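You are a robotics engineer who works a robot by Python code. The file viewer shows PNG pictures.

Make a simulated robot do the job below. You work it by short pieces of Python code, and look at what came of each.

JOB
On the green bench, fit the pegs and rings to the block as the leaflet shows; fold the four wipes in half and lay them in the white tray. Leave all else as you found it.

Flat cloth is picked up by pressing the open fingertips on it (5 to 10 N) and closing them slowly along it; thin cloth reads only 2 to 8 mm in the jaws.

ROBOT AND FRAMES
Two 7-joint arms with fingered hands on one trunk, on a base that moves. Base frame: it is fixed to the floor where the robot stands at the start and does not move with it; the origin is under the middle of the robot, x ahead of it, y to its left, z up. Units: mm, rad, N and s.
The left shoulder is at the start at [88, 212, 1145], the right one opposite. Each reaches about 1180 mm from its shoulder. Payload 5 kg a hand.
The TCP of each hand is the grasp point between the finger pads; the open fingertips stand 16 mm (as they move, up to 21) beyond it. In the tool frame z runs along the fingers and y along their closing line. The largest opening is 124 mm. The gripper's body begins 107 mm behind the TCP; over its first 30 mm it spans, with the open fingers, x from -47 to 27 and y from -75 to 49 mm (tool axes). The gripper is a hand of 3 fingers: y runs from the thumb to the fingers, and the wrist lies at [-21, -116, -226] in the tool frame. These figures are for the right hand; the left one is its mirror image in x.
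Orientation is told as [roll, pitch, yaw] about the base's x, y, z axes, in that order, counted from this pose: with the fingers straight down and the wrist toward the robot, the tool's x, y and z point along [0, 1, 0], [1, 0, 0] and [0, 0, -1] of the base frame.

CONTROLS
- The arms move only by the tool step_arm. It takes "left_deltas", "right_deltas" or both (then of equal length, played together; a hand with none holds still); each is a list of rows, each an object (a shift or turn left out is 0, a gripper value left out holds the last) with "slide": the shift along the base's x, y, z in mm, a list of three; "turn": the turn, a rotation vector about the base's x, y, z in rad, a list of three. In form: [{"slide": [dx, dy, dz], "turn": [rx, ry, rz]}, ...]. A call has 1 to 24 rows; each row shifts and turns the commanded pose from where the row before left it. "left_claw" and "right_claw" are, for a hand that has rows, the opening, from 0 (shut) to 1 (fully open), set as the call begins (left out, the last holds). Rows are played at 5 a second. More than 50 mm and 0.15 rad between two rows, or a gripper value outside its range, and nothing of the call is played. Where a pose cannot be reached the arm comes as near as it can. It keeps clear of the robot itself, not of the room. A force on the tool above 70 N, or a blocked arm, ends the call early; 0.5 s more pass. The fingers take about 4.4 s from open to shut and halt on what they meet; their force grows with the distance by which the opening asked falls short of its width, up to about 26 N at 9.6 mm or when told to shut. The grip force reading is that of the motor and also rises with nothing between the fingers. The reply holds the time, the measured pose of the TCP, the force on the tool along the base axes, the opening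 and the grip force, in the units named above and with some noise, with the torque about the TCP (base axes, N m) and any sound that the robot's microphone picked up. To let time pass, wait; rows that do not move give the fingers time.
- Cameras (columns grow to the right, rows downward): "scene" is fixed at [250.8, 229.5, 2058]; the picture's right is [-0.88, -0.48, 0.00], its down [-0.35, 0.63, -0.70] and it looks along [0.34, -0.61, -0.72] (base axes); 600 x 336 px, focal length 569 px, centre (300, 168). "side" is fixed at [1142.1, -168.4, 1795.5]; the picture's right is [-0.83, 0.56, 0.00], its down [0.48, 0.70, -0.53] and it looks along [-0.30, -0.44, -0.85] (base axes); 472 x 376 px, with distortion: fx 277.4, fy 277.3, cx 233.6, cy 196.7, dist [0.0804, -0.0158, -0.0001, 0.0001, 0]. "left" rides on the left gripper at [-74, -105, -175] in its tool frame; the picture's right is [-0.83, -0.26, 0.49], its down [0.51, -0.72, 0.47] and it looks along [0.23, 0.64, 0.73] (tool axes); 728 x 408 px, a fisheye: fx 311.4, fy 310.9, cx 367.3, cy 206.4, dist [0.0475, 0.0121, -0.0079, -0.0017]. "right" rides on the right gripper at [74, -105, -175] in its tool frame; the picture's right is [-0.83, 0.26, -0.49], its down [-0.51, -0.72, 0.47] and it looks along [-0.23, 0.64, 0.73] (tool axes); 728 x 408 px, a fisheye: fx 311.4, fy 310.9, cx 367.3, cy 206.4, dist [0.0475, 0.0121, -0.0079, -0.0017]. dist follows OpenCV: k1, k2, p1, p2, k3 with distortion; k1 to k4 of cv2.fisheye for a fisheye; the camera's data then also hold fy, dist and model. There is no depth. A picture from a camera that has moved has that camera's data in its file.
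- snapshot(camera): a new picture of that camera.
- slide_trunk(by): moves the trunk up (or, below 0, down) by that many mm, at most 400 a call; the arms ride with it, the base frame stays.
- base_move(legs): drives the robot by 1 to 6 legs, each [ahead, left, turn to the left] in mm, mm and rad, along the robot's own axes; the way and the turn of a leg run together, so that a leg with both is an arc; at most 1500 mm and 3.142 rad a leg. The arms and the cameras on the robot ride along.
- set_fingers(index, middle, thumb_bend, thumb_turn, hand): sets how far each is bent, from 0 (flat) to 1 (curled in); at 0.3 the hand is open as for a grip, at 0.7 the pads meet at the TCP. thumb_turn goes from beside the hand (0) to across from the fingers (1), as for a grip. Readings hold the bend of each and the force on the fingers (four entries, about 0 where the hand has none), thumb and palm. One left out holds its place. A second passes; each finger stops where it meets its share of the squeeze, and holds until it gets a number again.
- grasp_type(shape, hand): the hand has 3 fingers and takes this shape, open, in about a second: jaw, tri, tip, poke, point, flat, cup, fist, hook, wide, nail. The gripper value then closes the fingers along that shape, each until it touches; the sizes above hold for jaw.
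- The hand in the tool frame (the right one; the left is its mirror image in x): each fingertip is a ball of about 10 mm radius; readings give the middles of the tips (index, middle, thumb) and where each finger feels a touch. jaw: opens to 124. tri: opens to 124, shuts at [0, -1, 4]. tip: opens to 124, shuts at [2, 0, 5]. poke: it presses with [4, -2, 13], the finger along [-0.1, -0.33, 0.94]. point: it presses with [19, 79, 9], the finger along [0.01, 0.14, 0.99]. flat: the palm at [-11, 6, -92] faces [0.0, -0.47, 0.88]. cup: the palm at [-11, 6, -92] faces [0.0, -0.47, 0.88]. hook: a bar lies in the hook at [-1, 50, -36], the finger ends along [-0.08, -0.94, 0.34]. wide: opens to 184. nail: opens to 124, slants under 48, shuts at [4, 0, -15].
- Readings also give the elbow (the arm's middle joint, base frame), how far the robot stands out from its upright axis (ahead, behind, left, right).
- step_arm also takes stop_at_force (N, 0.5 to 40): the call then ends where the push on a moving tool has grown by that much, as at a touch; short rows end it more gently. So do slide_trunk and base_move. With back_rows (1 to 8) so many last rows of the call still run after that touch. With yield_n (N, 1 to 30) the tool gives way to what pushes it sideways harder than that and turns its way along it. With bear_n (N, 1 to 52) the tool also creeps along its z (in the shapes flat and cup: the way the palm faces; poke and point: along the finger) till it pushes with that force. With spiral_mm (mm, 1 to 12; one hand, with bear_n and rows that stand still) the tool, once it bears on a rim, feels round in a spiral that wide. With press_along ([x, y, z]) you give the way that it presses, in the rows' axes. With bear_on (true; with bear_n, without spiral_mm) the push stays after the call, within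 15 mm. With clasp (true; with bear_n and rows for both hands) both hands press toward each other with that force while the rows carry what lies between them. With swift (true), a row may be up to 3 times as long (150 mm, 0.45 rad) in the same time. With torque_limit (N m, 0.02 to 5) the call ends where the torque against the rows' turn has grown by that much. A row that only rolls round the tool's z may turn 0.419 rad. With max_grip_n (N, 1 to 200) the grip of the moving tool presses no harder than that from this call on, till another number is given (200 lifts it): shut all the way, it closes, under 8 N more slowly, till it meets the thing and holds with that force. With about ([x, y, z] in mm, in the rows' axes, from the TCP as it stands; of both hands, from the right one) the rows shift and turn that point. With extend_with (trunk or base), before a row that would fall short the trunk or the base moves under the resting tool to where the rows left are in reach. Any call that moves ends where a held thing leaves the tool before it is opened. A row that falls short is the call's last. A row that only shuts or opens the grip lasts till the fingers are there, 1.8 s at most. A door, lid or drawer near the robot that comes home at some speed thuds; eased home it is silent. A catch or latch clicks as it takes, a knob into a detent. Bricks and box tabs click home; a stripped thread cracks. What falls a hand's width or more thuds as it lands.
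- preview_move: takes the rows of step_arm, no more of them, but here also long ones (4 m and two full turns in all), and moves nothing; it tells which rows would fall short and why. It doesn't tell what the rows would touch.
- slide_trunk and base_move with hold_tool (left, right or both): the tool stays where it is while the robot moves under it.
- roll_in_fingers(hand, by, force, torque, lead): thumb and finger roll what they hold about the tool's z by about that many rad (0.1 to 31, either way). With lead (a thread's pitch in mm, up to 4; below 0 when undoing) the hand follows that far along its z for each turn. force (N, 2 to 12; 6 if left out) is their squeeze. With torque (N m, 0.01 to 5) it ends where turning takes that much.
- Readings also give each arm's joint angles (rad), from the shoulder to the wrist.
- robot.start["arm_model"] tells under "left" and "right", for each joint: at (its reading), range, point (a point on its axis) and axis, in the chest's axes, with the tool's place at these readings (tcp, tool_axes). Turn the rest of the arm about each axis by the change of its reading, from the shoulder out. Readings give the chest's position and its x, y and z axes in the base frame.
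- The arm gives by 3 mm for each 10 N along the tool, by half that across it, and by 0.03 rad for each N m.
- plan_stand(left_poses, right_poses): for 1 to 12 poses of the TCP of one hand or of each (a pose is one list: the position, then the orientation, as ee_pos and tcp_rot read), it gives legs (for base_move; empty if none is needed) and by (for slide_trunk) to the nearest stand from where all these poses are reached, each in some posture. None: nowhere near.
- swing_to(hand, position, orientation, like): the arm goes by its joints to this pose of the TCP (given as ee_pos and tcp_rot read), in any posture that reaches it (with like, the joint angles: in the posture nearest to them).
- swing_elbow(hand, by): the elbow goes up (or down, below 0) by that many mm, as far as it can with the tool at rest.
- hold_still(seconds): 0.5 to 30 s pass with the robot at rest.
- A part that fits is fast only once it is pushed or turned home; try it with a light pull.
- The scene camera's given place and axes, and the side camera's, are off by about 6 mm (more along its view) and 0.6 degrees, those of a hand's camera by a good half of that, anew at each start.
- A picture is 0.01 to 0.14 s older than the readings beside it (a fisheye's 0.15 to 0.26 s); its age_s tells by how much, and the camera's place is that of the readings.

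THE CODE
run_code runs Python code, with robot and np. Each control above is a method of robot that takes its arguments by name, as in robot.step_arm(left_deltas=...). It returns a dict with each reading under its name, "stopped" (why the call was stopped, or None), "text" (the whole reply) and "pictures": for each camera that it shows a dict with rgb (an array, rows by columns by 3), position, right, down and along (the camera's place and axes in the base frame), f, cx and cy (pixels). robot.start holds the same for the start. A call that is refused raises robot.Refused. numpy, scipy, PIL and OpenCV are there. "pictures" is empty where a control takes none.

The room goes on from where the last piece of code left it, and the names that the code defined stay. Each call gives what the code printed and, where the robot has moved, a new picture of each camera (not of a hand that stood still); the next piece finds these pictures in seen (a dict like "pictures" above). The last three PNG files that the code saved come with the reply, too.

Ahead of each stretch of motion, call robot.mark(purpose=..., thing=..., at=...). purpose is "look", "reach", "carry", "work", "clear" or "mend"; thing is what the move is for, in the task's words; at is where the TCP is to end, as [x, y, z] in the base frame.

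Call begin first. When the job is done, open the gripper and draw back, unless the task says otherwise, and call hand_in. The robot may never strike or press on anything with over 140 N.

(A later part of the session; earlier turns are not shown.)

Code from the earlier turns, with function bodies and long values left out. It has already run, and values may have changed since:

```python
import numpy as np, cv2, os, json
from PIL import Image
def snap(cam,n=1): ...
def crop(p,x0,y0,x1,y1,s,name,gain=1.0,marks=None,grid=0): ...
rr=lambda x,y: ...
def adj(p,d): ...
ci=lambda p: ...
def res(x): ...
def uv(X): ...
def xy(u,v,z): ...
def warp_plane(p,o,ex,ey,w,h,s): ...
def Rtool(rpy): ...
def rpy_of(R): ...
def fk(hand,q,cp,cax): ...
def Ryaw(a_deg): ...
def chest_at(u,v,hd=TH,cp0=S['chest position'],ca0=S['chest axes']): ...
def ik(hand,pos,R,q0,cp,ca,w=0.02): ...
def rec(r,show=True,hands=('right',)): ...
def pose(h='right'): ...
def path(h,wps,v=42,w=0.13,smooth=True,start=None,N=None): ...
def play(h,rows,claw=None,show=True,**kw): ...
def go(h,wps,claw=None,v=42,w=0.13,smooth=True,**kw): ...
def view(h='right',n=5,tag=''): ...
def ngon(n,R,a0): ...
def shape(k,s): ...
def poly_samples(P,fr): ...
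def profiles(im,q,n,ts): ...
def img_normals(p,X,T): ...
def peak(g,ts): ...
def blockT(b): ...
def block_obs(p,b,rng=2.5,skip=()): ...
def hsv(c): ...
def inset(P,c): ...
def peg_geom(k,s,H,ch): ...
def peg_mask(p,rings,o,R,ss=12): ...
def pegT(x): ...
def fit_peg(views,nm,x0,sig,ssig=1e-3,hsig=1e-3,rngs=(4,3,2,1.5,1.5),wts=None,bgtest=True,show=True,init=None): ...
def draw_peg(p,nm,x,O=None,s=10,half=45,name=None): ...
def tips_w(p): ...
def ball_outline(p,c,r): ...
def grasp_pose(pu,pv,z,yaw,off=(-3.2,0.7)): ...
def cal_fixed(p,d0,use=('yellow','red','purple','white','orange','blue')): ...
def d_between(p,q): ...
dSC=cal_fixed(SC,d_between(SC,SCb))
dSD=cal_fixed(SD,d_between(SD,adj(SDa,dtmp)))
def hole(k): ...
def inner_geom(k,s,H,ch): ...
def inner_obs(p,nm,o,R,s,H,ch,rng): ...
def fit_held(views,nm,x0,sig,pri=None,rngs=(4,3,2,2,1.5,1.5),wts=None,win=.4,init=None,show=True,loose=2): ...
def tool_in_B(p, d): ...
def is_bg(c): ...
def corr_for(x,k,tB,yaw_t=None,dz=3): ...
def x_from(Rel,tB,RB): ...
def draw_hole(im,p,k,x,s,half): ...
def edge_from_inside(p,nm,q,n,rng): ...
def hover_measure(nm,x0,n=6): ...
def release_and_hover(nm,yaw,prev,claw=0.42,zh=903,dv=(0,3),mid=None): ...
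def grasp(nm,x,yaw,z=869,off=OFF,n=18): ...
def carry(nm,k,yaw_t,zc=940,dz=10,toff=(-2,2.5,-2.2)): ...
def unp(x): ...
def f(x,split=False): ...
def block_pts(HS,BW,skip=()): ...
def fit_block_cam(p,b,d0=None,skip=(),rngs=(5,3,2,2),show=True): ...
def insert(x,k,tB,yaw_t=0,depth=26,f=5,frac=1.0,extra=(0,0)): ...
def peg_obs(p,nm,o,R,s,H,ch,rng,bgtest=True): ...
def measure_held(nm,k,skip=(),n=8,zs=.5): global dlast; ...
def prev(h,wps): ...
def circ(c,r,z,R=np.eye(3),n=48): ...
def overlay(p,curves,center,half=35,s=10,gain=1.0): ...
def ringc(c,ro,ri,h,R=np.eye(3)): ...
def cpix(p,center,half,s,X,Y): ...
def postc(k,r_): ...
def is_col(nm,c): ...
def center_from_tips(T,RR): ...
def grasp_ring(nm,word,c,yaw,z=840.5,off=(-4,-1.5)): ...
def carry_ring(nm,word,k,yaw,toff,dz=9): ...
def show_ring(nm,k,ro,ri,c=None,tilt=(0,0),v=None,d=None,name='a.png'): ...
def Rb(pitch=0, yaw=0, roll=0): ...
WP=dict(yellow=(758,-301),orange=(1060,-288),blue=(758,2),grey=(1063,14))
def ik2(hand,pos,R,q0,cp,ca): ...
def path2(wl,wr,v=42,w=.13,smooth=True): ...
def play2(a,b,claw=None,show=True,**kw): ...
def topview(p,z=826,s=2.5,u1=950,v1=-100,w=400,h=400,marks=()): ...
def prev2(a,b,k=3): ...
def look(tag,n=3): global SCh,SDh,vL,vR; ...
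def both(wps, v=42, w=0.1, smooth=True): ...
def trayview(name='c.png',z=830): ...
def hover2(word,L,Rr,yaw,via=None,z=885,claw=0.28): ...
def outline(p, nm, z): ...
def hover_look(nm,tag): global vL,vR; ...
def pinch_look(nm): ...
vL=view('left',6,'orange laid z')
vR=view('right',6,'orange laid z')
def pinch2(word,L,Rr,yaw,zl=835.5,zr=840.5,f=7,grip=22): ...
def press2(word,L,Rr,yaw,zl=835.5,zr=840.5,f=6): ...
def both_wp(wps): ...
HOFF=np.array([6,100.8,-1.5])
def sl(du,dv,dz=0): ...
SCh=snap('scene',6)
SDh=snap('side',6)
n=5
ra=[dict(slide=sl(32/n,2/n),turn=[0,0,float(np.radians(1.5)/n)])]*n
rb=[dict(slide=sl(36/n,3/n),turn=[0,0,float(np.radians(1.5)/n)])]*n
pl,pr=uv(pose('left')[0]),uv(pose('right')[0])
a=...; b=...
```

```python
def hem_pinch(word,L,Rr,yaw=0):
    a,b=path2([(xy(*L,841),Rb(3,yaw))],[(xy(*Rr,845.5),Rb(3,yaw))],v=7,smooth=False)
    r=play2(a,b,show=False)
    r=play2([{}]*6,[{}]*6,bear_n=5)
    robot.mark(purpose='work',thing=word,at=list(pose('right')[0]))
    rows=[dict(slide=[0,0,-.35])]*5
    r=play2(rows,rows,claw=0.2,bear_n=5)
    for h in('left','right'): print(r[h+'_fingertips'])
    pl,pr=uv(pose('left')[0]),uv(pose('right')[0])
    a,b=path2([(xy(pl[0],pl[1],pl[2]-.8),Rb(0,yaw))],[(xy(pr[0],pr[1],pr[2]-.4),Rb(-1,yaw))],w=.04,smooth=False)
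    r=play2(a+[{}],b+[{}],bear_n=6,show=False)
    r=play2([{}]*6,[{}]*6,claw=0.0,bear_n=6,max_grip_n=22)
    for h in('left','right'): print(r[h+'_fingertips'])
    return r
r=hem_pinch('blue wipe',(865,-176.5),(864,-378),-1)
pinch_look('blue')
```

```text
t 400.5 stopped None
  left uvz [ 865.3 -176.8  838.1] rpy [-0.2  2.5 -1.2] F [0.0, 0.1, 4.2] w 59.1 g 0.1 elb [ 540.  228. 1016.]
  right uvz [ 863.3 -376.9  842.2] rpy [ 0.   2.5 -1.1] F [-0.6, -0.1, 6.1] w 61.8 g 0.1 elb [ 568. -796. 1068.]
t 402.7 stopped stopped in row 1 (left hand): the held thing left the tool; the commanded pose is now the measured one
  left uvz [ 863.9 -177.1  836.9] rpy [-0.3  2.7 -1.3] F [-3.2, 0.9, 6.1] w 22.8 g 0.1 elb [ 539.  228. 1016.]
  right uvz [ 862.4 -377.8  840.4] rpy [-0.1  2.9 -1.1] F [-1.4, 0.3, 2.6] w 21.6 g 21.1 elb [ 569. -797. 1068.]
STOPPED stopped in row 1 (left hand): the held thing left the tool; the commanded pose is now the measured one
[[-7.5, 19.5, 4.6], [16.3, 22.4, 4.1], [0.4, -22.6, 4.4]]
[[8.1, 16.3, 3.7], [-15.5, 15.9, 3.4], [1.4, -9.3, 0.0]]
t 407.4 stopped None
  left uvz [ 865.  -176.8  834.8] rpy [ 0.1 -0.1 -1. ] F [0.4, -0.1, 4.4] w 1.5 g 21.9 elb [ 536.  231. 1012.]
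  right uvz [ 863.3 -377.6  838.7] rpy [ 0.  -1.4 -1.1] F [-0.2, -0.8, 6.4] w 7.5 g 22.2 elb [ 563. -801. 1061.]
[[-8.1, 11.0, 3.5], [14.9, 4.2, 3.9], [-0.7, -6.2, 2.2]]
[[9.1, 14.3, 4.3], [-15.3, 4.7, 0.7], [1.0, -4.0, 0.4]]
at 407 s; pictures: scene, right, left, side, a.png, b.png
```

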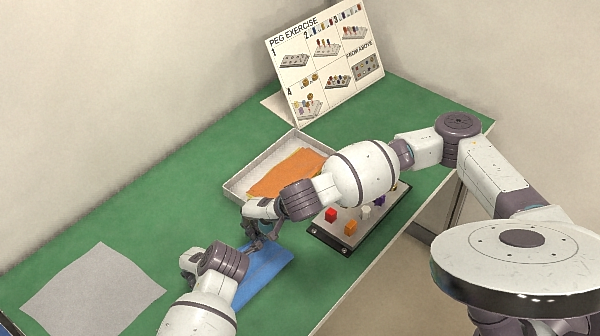

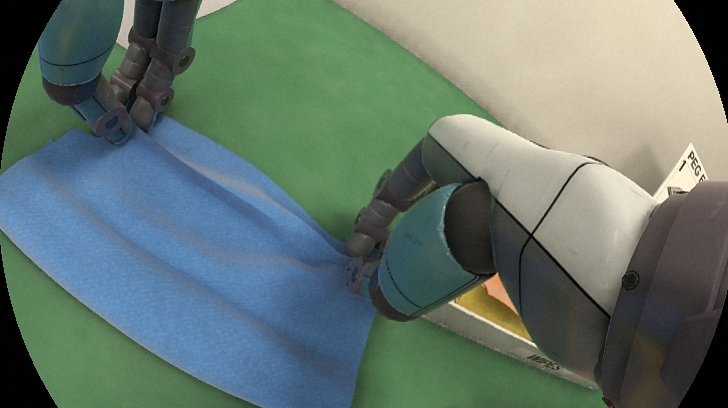

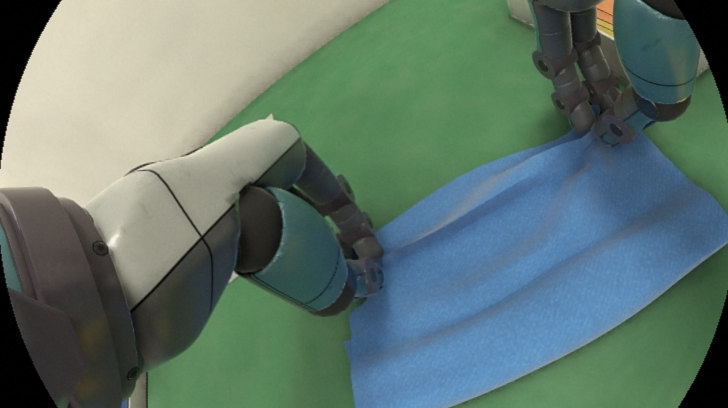

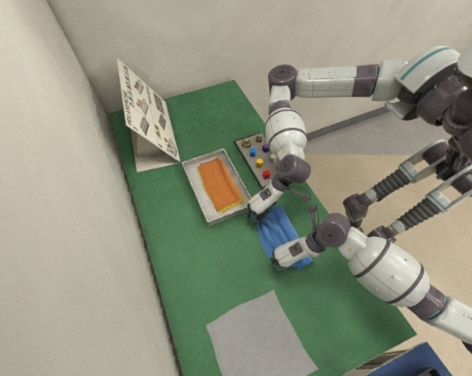

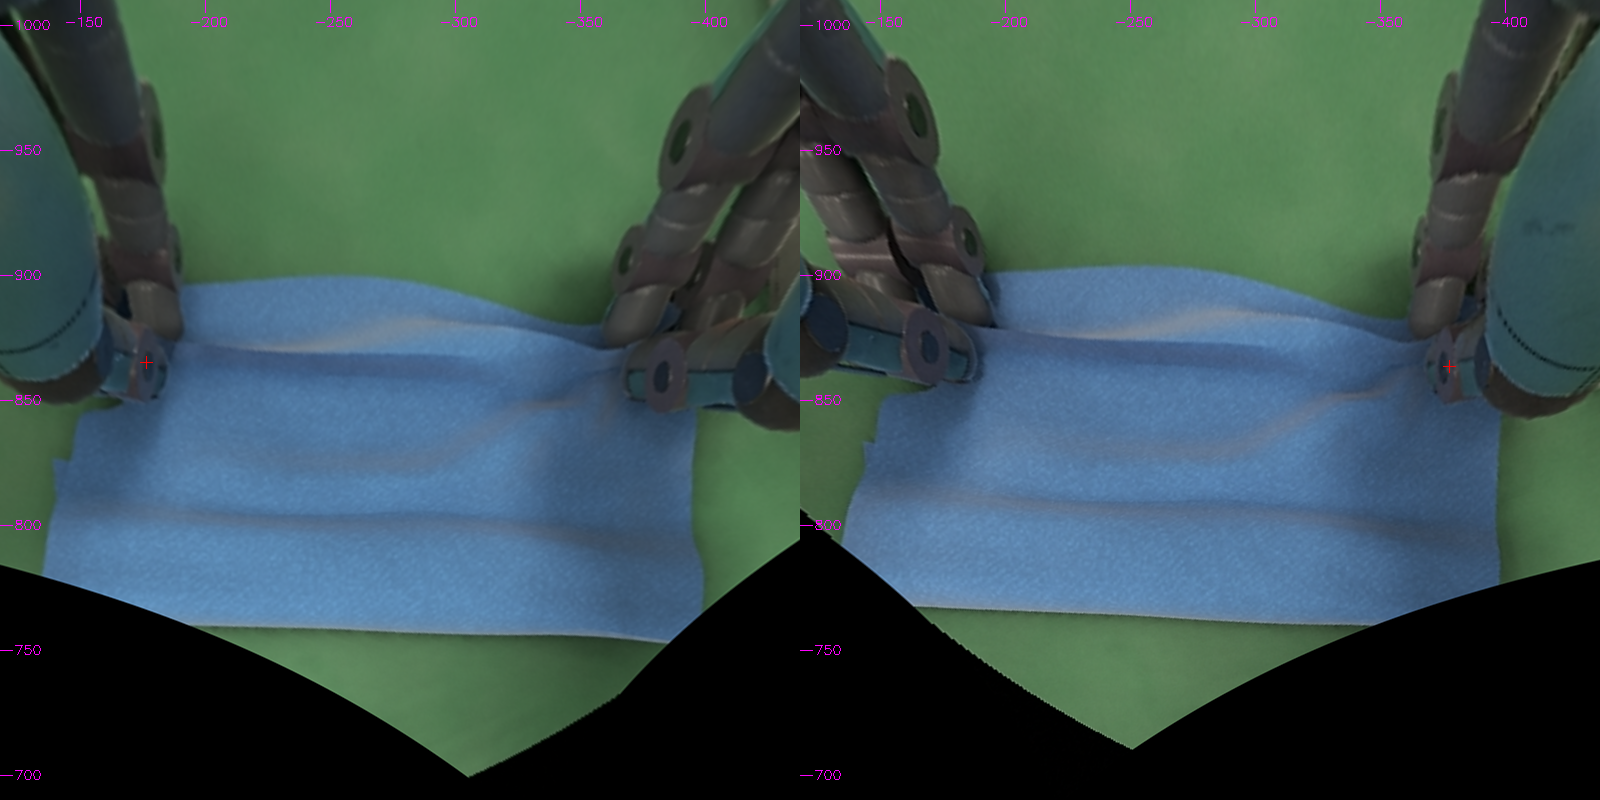

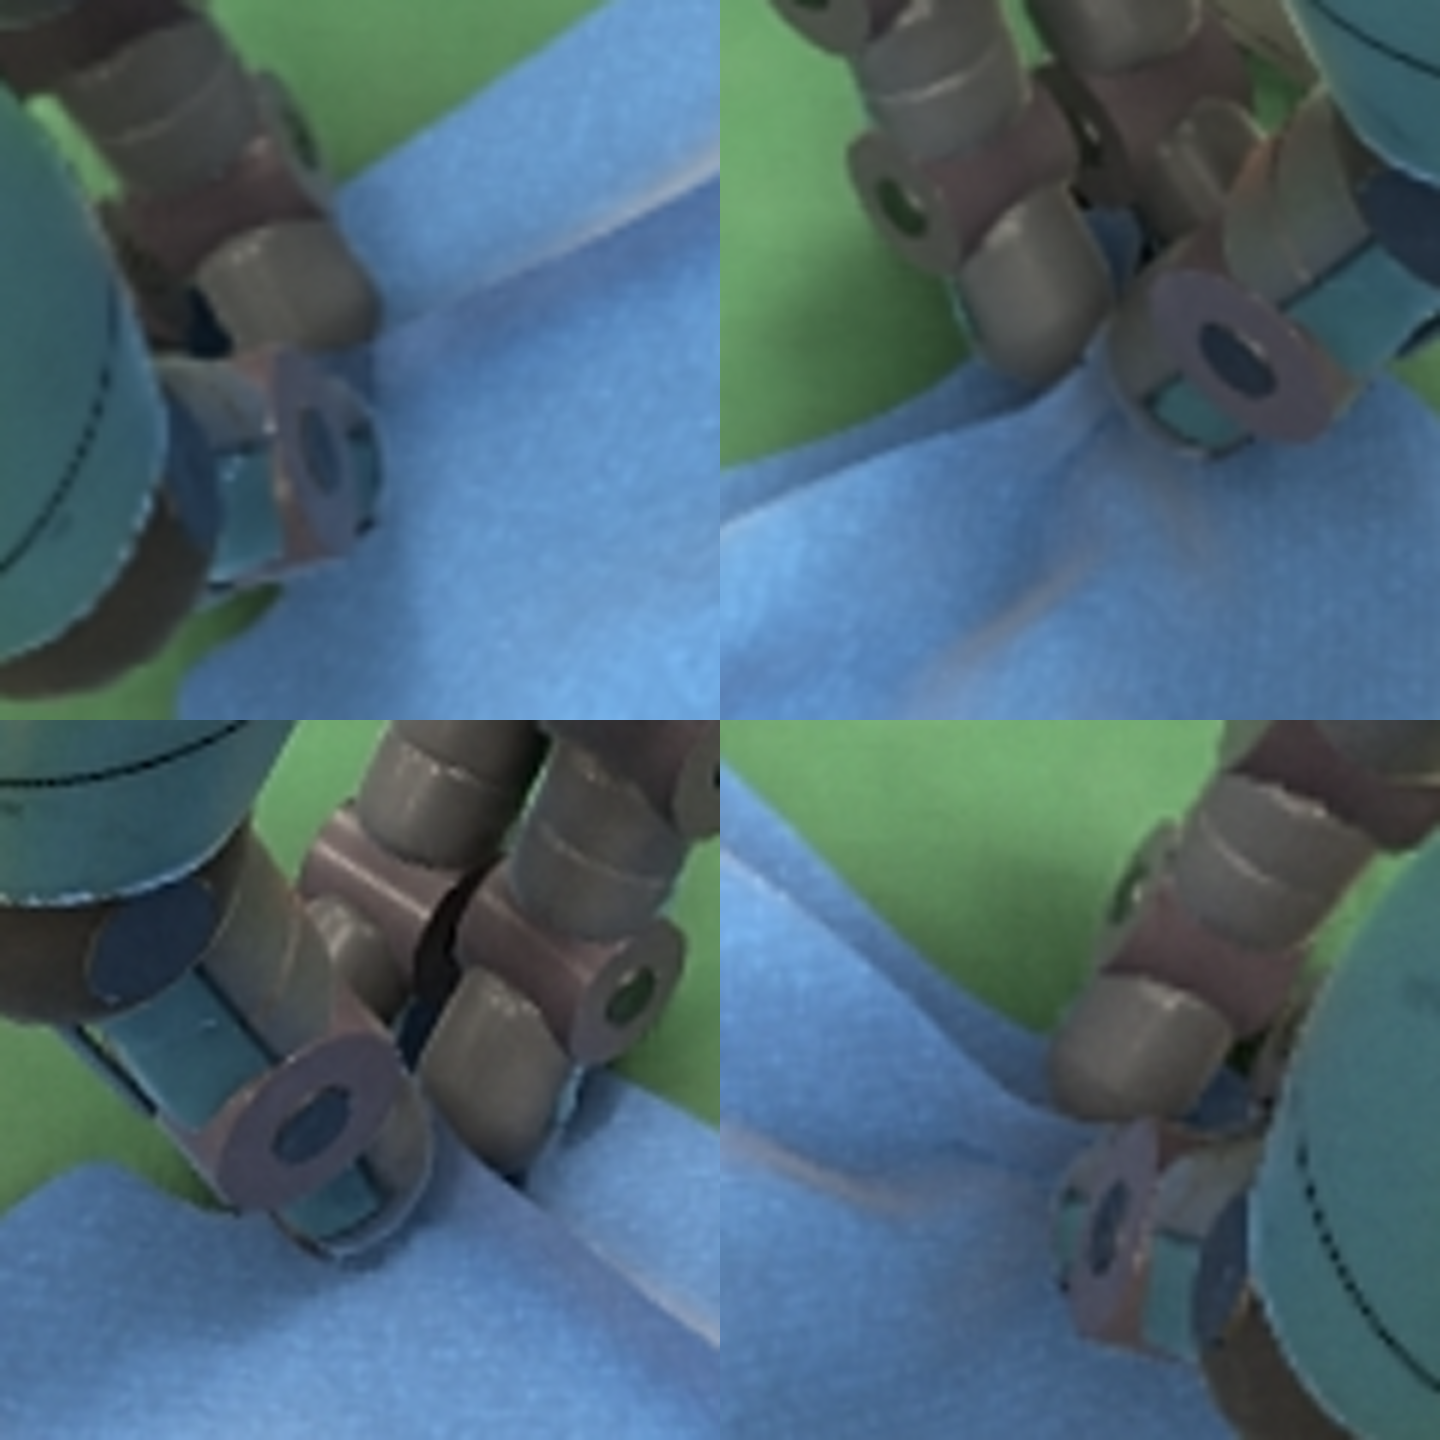

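```python
import inspect
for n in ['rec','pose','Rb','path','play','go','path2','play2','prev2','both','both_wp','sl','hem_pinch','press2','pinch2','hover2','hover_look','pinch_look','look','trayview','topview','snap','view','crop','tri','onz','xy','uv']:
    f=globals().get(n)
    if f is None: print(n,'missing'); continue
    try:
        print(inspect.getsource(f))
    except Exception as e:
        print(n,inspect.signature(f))
print(HOFF)
for h in ['left','right']:
    p,R=pose(h); print(h,np.round(uv(p),1))
```

```text
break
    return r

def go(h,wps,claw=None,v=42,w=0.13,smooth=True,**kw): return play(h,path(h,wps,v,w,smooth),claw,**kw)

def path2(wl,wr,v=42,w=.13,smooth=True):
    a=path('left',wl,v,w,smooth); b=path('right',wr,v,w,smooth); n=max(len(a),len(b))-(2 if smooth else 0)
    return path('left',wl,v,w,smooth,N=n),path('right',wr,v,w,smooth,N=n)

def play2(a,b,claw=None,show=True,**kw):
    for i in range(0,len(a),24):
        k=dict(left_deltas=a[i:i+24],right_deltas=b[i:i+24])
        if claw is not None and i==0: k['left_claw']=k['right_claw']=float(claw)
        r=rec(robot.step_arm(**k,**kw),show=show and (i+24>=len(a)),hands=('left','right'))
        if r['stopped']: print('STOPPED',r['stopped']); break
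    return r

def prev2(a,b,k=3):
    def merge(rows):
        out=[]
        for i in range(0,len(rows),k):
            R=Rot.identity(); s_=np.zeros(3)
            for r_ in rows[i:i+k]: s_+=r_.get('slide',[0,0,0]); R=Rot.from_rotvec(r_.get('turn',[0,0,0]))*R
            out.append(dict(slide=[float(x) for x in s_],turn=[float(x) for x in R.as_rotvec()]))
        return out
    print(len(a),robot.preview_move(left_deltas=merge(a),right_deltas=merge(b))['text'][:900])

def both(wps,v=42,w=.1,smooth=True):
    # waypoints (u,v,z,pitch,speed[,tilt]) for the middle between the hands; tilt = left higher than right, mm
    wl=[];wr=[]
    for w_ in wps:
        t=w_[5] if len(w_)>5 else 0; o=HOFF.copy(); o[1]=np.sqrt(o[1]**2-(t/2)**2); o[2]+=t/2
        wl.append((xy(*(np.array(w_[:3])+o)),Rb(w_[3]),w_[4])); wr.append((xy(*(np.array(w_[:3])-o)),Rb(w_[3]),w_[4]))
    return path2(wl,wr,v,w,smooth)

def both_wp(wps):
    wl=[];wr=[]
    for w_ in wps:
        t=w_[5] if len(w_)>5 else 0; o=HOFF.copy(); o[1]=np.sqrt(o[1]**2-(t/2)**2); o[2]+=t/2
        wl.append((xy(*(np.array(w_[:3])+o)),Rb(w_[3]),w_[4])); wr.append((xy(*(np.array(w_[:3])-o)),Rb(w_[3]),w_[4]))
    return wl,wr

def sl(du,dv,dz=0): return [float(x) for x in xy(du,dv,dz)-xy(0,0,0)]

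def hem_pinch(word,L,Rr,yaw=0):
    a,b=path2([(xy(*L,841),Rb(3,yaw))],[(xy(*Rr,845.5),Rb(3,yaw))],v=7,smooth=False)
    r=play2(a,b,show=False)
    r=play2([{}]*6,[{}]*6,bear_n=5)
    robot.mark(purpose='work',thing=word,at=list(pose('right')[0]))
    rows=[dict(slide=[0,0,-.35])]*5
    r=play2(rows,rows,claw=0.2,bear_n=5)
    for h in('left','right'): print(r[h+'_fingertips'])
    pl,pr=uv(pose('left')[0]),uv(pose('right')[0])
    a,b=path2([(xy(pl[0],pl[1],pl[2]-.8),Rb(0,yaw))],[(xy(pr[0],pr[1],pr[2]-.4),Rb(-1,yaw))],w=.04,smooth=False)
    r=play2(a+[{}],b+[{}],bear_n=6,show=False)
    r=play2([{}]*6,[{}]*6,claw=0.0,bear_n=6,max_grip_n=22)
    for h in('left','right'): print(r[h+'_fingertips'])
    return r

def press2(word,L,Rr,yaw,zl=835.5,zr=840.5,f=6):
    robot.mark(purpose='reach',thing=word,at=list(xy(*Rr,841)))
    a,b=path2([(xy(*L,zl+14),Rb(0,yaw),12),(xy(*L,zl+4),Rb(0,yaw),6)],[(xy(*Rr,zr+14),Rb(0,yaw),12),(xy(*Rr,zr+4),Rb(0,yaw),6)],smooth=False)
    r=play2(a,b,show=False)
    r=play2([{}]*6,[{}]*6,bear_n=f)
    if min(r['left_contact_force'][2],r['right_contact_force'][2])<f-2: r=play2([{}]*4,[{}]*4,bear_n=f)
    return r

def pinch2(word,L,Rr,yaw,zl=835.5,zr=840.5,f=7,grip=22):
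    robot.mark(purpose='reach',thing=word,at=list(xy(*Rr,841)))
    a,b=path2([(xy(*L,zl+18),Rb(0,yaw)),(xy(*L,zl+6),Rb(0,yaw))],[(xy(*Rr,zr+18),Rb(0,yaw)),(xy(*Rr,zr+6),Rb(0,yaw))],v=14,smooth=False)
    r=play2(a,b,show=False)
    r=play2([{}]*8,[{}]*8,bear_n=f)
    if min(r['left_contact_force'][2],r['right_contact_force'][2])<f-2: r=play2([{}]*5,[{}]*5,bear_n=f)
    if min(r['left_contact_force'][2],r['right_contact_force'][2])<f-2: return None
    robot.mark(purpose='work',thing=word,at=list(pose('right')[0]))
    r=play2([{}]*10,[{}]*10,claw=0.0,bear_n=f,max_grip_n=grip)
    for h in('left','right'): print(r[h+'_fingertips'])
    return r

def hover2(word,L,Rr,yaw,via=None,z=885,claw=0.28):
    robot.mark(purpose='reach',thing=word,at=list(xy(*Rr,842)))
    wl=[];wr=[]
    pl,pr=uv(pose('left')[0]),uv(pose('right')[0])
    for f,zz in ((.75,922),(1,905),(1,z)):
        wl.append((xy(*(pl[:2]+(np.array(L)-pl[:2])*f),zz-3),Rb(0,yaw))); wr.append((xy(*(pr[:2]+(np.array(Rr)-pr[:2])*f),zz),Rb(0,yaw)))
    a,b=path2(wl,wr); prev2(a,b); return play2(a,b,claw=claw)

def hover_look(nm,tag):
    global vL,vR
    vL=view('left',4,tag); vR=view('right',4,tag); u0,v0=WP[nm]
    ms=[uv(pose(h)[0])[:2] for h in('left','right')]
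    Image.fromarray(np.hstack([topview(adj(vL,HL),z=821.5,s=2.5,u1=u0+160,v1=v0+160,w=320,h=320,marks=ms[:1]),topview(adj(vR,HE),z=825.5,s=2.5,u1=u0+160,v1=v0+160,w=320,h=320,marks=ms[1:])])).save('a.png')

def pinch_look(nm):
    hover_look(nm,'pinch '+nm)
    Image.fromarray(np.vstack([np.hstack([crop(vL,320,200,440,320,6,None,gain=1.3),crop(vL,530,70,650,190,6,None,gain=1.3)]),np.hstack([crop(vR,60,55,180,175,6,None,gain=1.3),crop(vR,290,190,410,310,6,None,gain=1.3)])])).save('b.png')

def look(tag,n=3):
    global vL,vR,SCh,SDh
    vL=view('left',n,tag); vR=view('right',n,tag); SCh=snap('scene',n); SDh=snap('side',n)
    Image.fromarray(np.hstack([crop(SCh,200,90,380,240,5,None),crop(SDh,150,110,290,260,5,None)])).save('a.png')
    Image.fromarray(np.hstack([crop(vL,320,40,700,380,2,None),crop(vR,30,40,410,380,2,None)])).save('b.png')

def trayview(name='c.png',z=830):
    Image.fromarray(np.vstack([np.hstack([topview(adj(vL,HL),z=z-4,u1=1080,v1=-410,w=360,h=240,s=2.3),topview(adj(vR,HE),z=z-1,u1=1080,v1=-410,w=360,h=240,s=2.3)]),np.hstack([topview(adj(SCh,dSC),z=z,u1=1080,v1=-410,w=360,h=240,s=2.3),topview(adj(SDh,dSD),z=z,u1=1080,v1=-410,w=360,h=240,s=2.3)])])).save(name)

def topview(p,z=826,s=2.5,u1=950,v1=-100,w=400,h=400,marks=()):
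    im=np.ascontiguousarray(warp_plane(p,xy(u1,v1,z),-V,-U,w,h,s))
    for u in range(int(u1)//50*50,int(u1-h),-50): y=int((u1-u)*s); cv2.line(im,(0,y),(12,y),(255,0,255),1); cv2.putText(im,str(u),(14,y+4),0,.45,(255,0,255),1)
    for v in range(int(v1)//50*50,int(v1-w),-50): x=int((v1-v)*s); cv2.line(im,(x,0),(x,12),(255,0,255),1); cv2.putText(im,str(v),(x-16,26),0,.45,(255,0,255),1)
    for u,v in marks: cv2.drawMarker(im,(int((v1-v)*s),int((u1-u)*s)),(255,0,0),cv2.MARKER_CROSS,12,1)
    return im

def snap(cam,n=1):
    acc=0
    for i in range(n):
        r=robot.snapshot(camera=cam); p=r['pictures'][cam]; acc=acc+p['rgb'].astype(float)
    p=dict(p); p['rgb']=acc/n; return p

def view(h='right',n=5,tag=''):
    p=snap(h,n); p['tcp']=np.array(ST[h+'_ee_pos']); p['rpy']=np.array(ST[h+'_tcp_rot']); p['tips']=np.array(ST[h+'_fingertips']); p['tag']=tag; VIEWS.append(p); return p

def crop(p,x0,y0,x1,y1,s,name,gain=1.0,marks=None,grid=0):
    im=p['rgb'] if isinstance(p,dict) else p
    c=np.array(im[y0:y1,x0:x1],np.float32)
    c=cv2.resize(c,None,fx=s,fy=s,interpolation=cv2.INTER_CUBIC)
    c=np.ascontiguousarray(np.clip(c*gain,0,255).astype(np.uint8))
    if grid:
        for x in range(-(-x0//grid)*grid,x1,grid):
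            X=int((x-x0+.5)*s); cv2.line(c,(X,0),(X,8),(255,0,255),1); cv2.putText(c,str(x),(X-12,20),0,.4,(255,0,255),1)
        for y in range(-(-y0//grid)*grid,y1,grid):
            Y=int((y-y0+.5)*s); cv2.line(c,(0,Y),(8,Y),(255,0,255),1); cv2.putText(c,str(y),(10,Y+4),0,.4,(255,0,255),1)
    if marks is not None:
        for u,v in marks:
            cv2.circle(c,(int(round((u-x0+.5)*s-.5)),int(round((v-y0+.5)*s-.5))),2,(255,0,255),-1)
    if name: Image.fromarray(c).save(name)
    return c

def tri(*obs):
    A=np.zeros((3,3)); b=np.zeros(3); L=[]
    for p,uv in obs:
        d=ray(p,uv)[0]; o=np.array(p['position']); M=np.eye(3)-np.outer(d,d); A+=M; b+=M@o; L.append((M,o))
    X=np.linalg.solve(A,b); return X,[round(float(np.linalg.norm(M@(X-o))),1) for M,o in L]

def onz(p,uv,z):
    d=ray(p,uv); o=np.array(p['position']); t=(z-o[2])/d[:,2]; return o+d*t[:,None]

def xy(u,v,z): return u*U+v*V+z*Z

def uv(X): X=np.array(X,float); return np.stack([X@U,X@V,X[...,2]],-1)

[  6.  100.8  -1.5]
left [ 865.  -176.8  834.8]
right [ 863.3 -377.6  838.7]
at 407 s; pictures: none, as the robot has not moved
```

```python
look('pre lift',3)
Image.fromarray(np.hstack([topview(adj(SCh,dSC),z=828,u1=1250,v1=200,w=1000,h=650,s=.9),topview(adj(SDh,dSD),z=828,u1=1250,v1=200,w=1000,h=650,s=.9)])).save('c.png')
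```

```text
at 407 s; pictures: a.png, b.png, c.png
```

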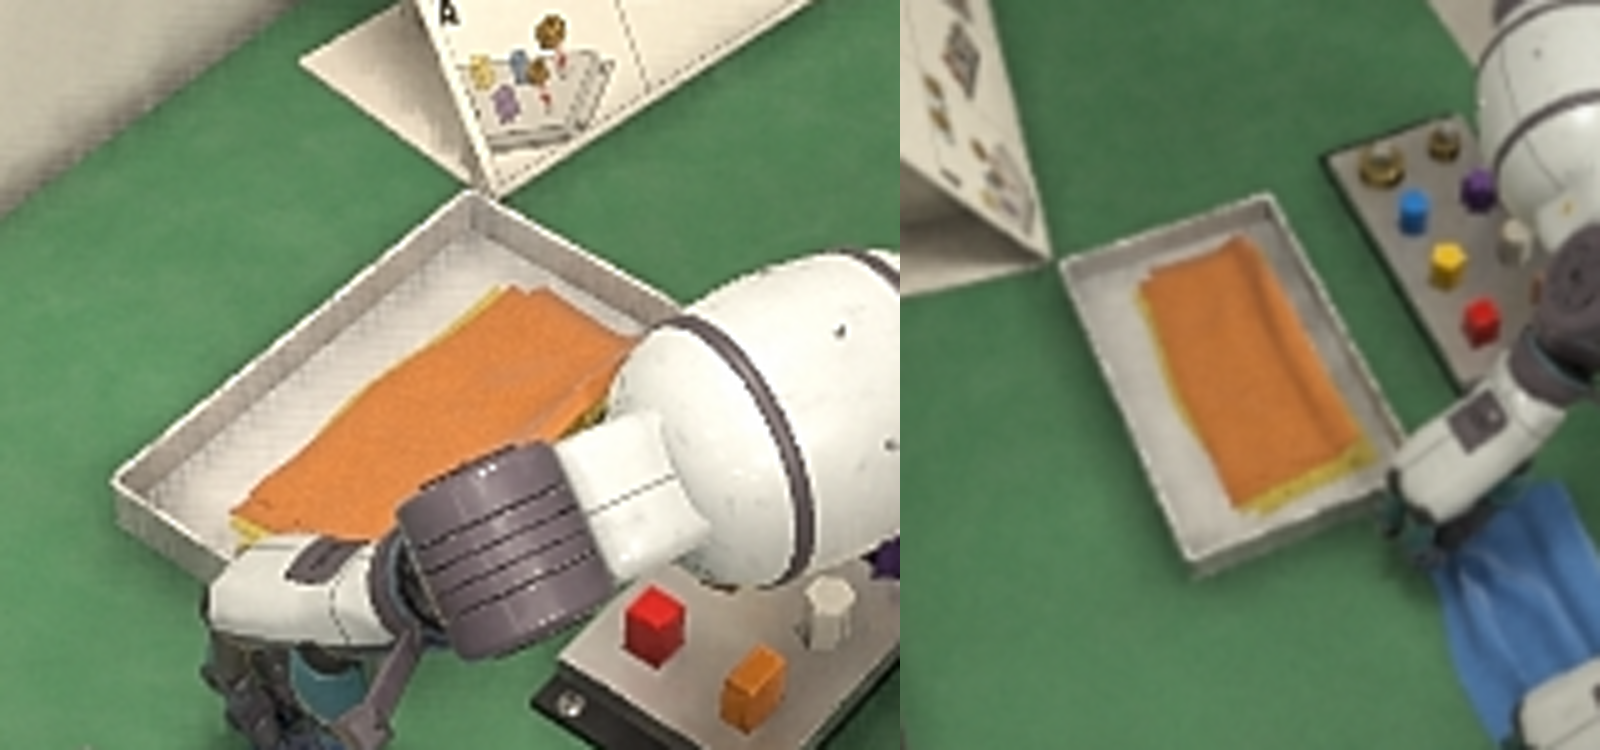

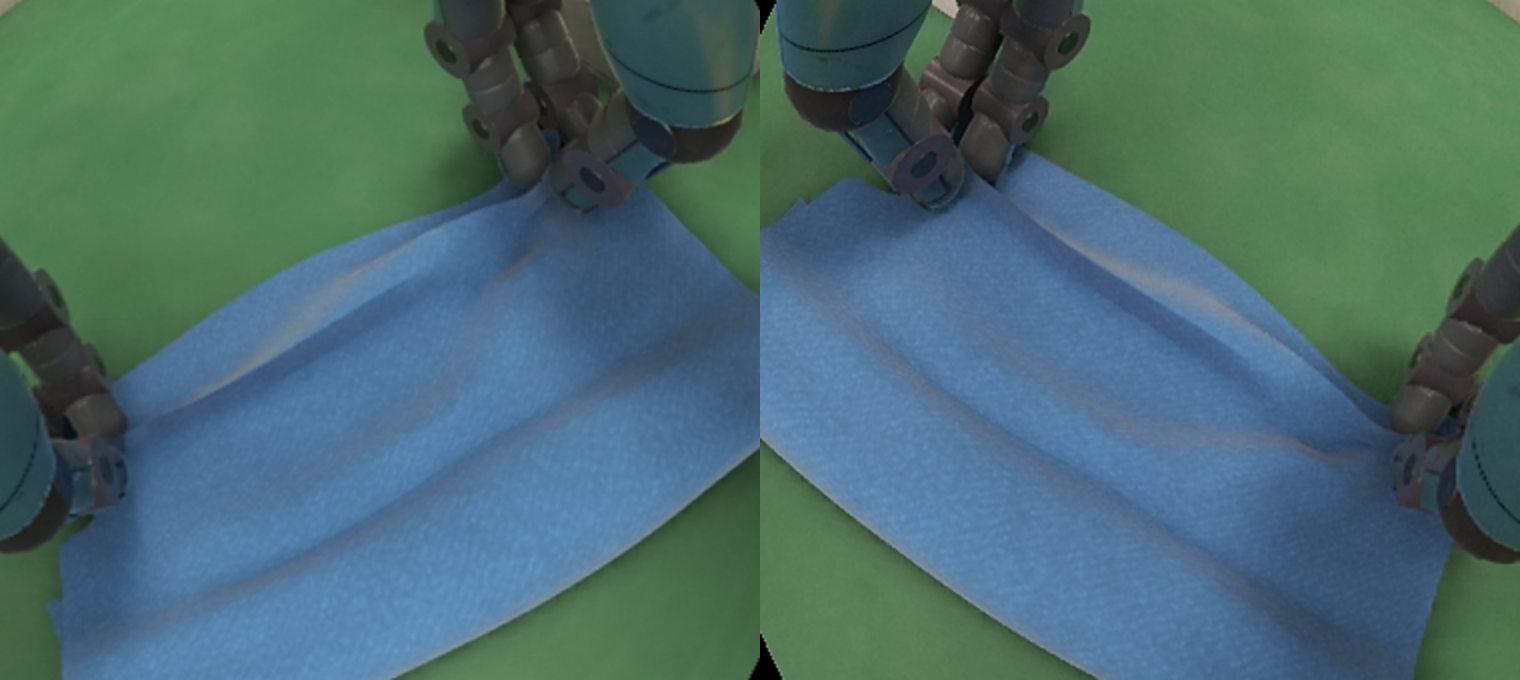

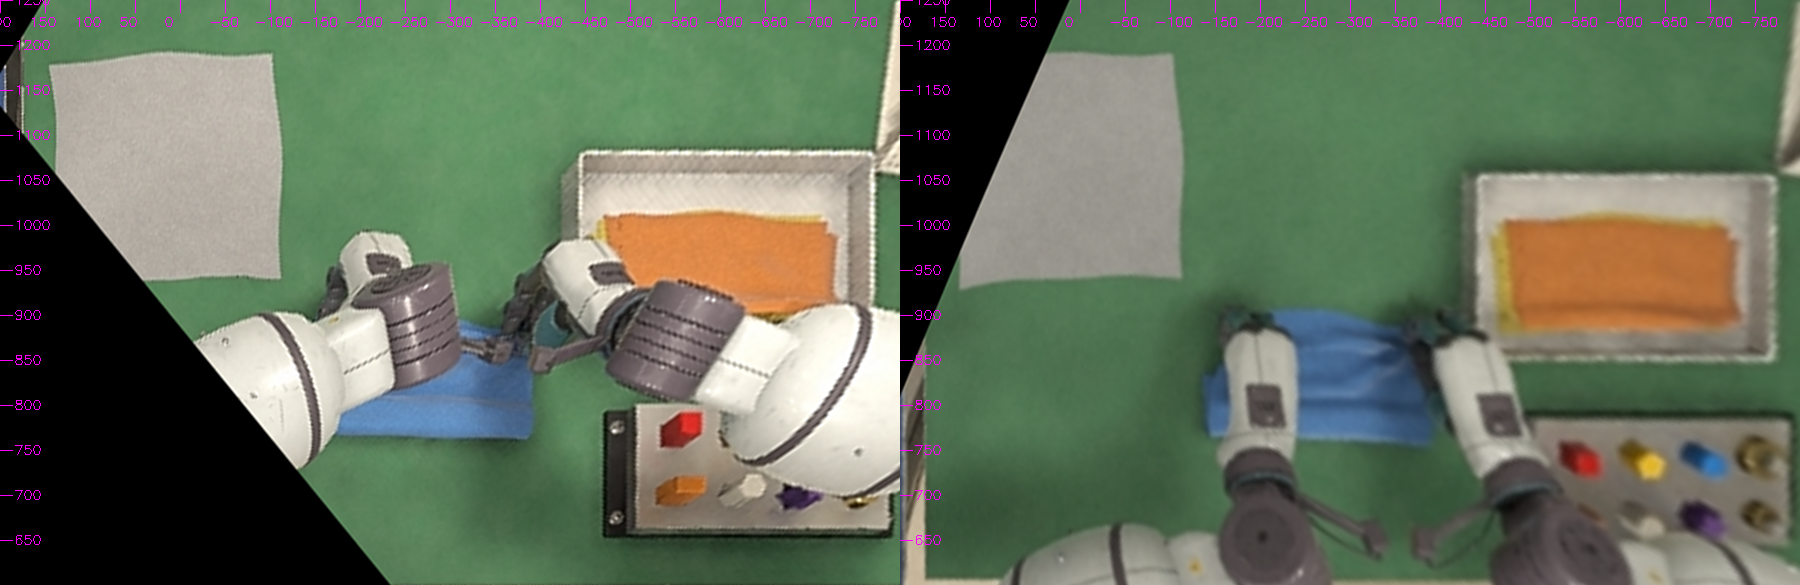

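```python
robot.mark(purpose='carry',thing='blue wipe',at=list(xy(863,-378,900)))
rows=[dict(slide=[0,0,z]) for z in (2,2,1,0)]
r=play2(rows,rows,claw=0.0)
if not r['stopped']:
    rows=[dict(slide=[0,0,z]) for z in (4,6,8,10,12,12,8)]
    r=play2(rows,rows)
look('lift blue',3)
```

```text
t 408.3 stopped None
  left uvz [ 864.6 -176.8  837.1] rpy [ 0.1  0.1 -1. ] F [-0.7, -0.1, 1.3] w 1.2 g 22.2 elb [ 536.  231. 1012.]
  right uvz [ 862.7 -377.2  840.2] rpy [-0.1 -1.1 -1.1] F [0.2, 0.5, 0.4] w 7.2 g 21.6 elb [ 563. -801. 1062.]
t 410.2 stopped None
  left uvz [ 865.3 -176.8  897.8] rpy [ 0.1  0.1 -1. ] F [-0.4, -0.7, 1.2] w 1.2 g 22.3 elb [ 545.  229. 1036.]
  right uvz [ 863.4 -378.1  901.1] rpy [ 0.  -1.1 -1.1] F [-0.1, 0.6, 0.0] w 3.6 g 21.9 elb [ 568. -802. 1091.]
at 413 s; pictures: scene, right, left, side, a.png, b.png
```

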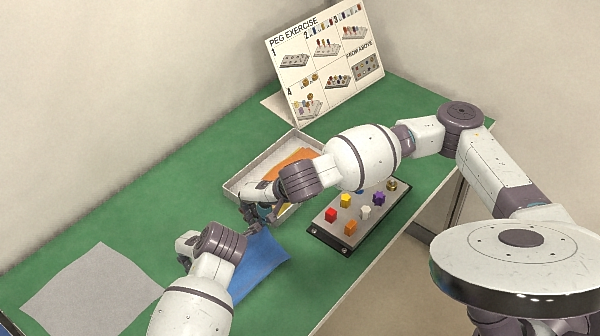

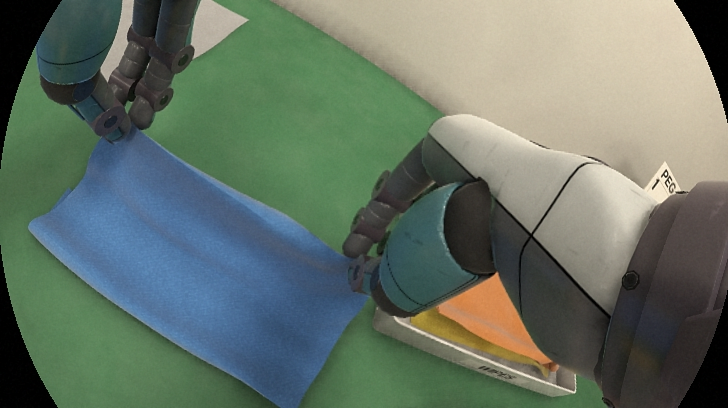

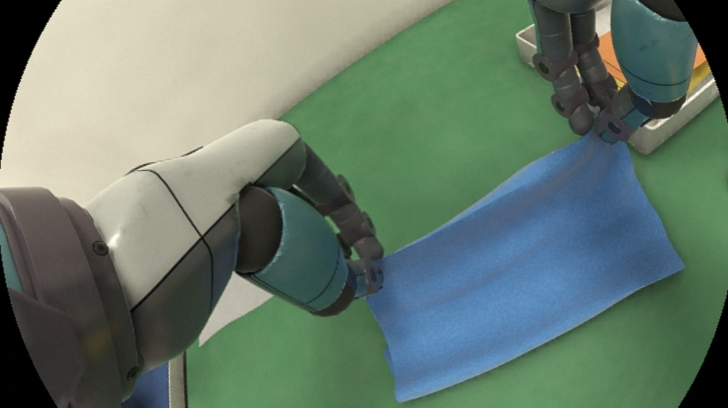

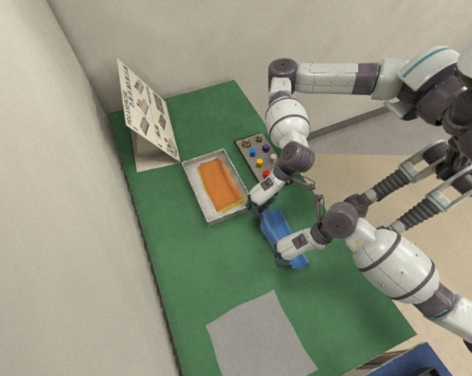

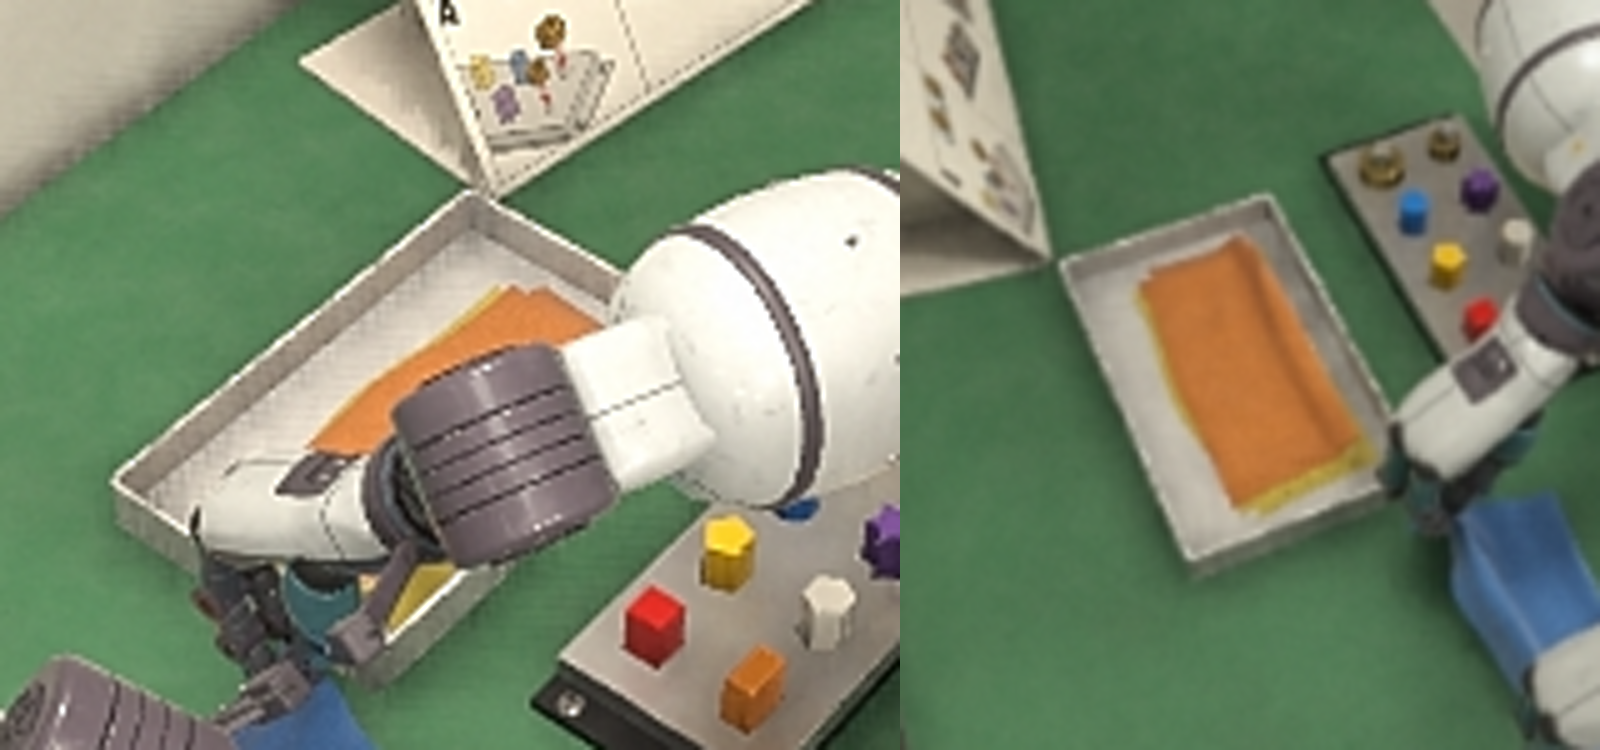

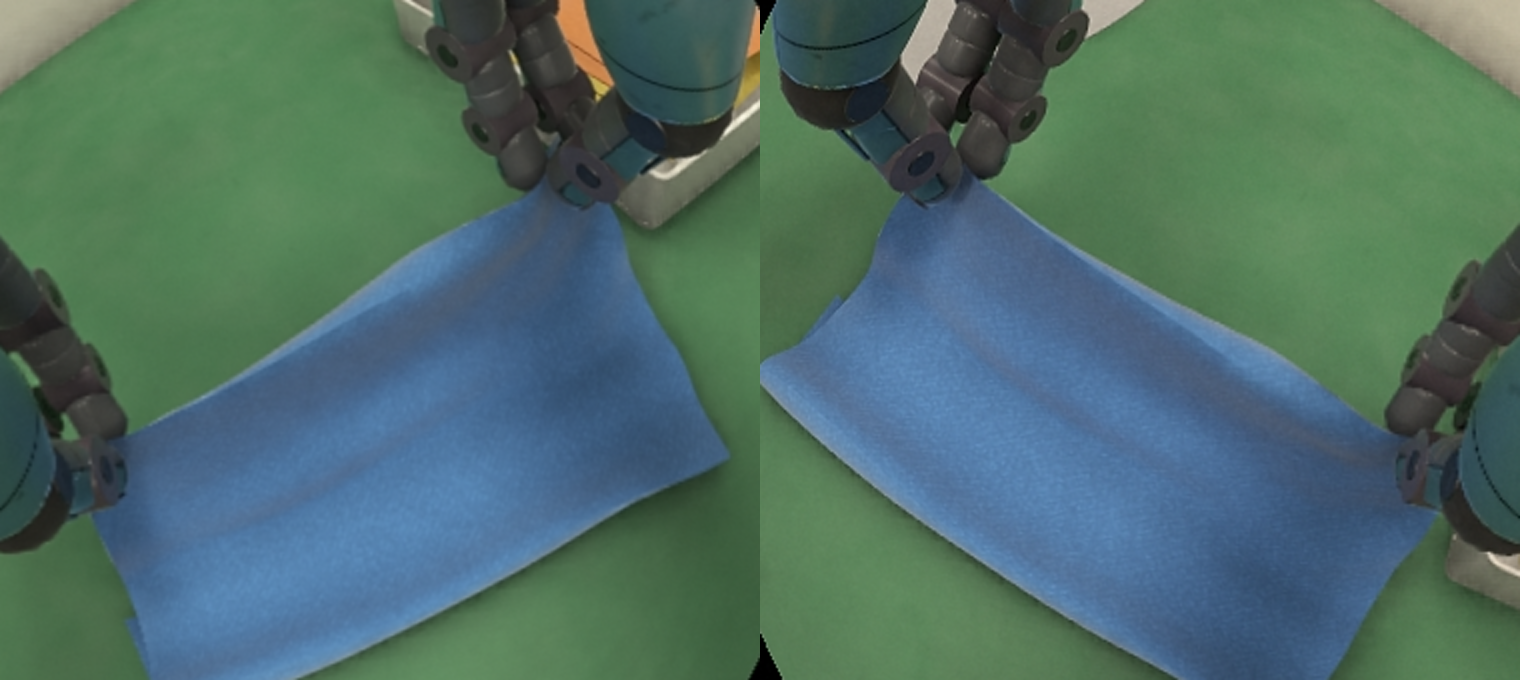

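```python
HOFF=np.array([0,100.6,-1.6])
a,b=both([(870,-277,1000,0,30),(900,-285,1075,0,30),(960,-330,1105,-3,30)],w=.05)
prev2(a,b)
# check the rest of the way too
a2,b2=both([(870,-277,1000,0,30),(900,-285,1075,0,30),(960,-330,1105,-3,30),(1090,-590,1105,-8,40),(1100,-590,1050,-8,40),(895,-590,935,0,40),(1010,-590,858,0,40)],w=.05)
prev2(a2,b2)
```

```text
11 every row is in reach
left fingertips at the last pose, as now bent (base frame): [[908.0, -418.0, 1101.0], [905.0, -395.0, 1099.0], [892.0, -408.0, 1101.0]]
right fingertips at the last pose, as now bent (base frame): [[876.0, -600.0, 1102.0], [861.0, -621.0, 1104.0], [858.0, -605.0, 1105.0]]
29 every row is in reach
left fingertips at the last pose, as now bent (base frame): [[907.0, -683.0, 853.0], [904.0, -659.0, 852.0], [892.0, -673.0, 854.0]]
right fingertips at the last pose, as now bent (base frame): [[876.0, -864.0, 854.0], [860.0, -886.0, 857.0], [857.0, -870.0, 858.0]]
at 413 s; pictures: scene, side
```

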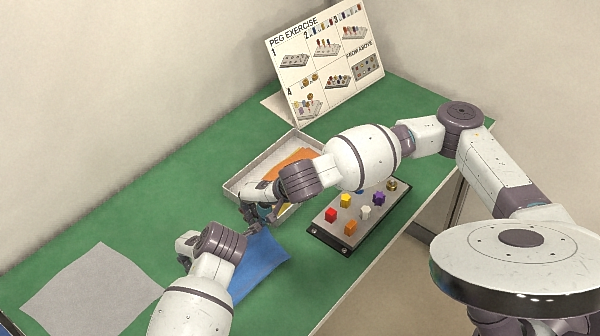

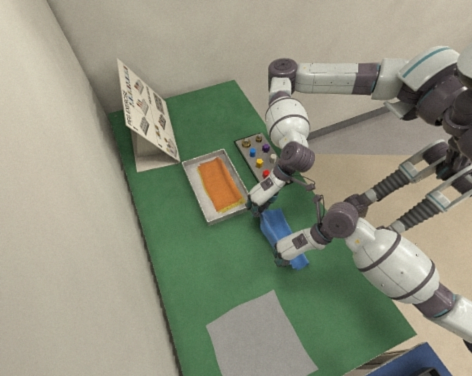

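```python
robot.mark(purpose='carry',thing='blue wipe',at=list(xy(950,-400,1108)))
a,b=both([(868,-277,1000,0,30),(900,-280,1080,0,30),(950,-300,1108,-2,30)],w=.05)
r=play2(a,b)
look('hang blue',3)
Image.fromarray(np.hstack([crop(SCh,130,130,330,300,5,None,grid=20),crop(SDh,190,160,340,330,5,None,grid=20)])).save('a.png')
```

```text
t 415.9 stopped None
  left uvz [ 949.1 -198.5 1106. ] rpy [ 0.3 -1.8 -0. ] F [-1.0, -1.3, 1.3] w 1.2 g 21.9 elb [ 611.  161. 1143.]
  right uvz [ 949.4 -399.4 1108.9] rpy [-0.1 -1.9  0.1] F [-0.2, 1.7, 0.0] w 3.6 g 21.8 elb [ 594. -770. 1189.]
at 423 s; pictures: scene, right, left, side, b.png, a.png
```

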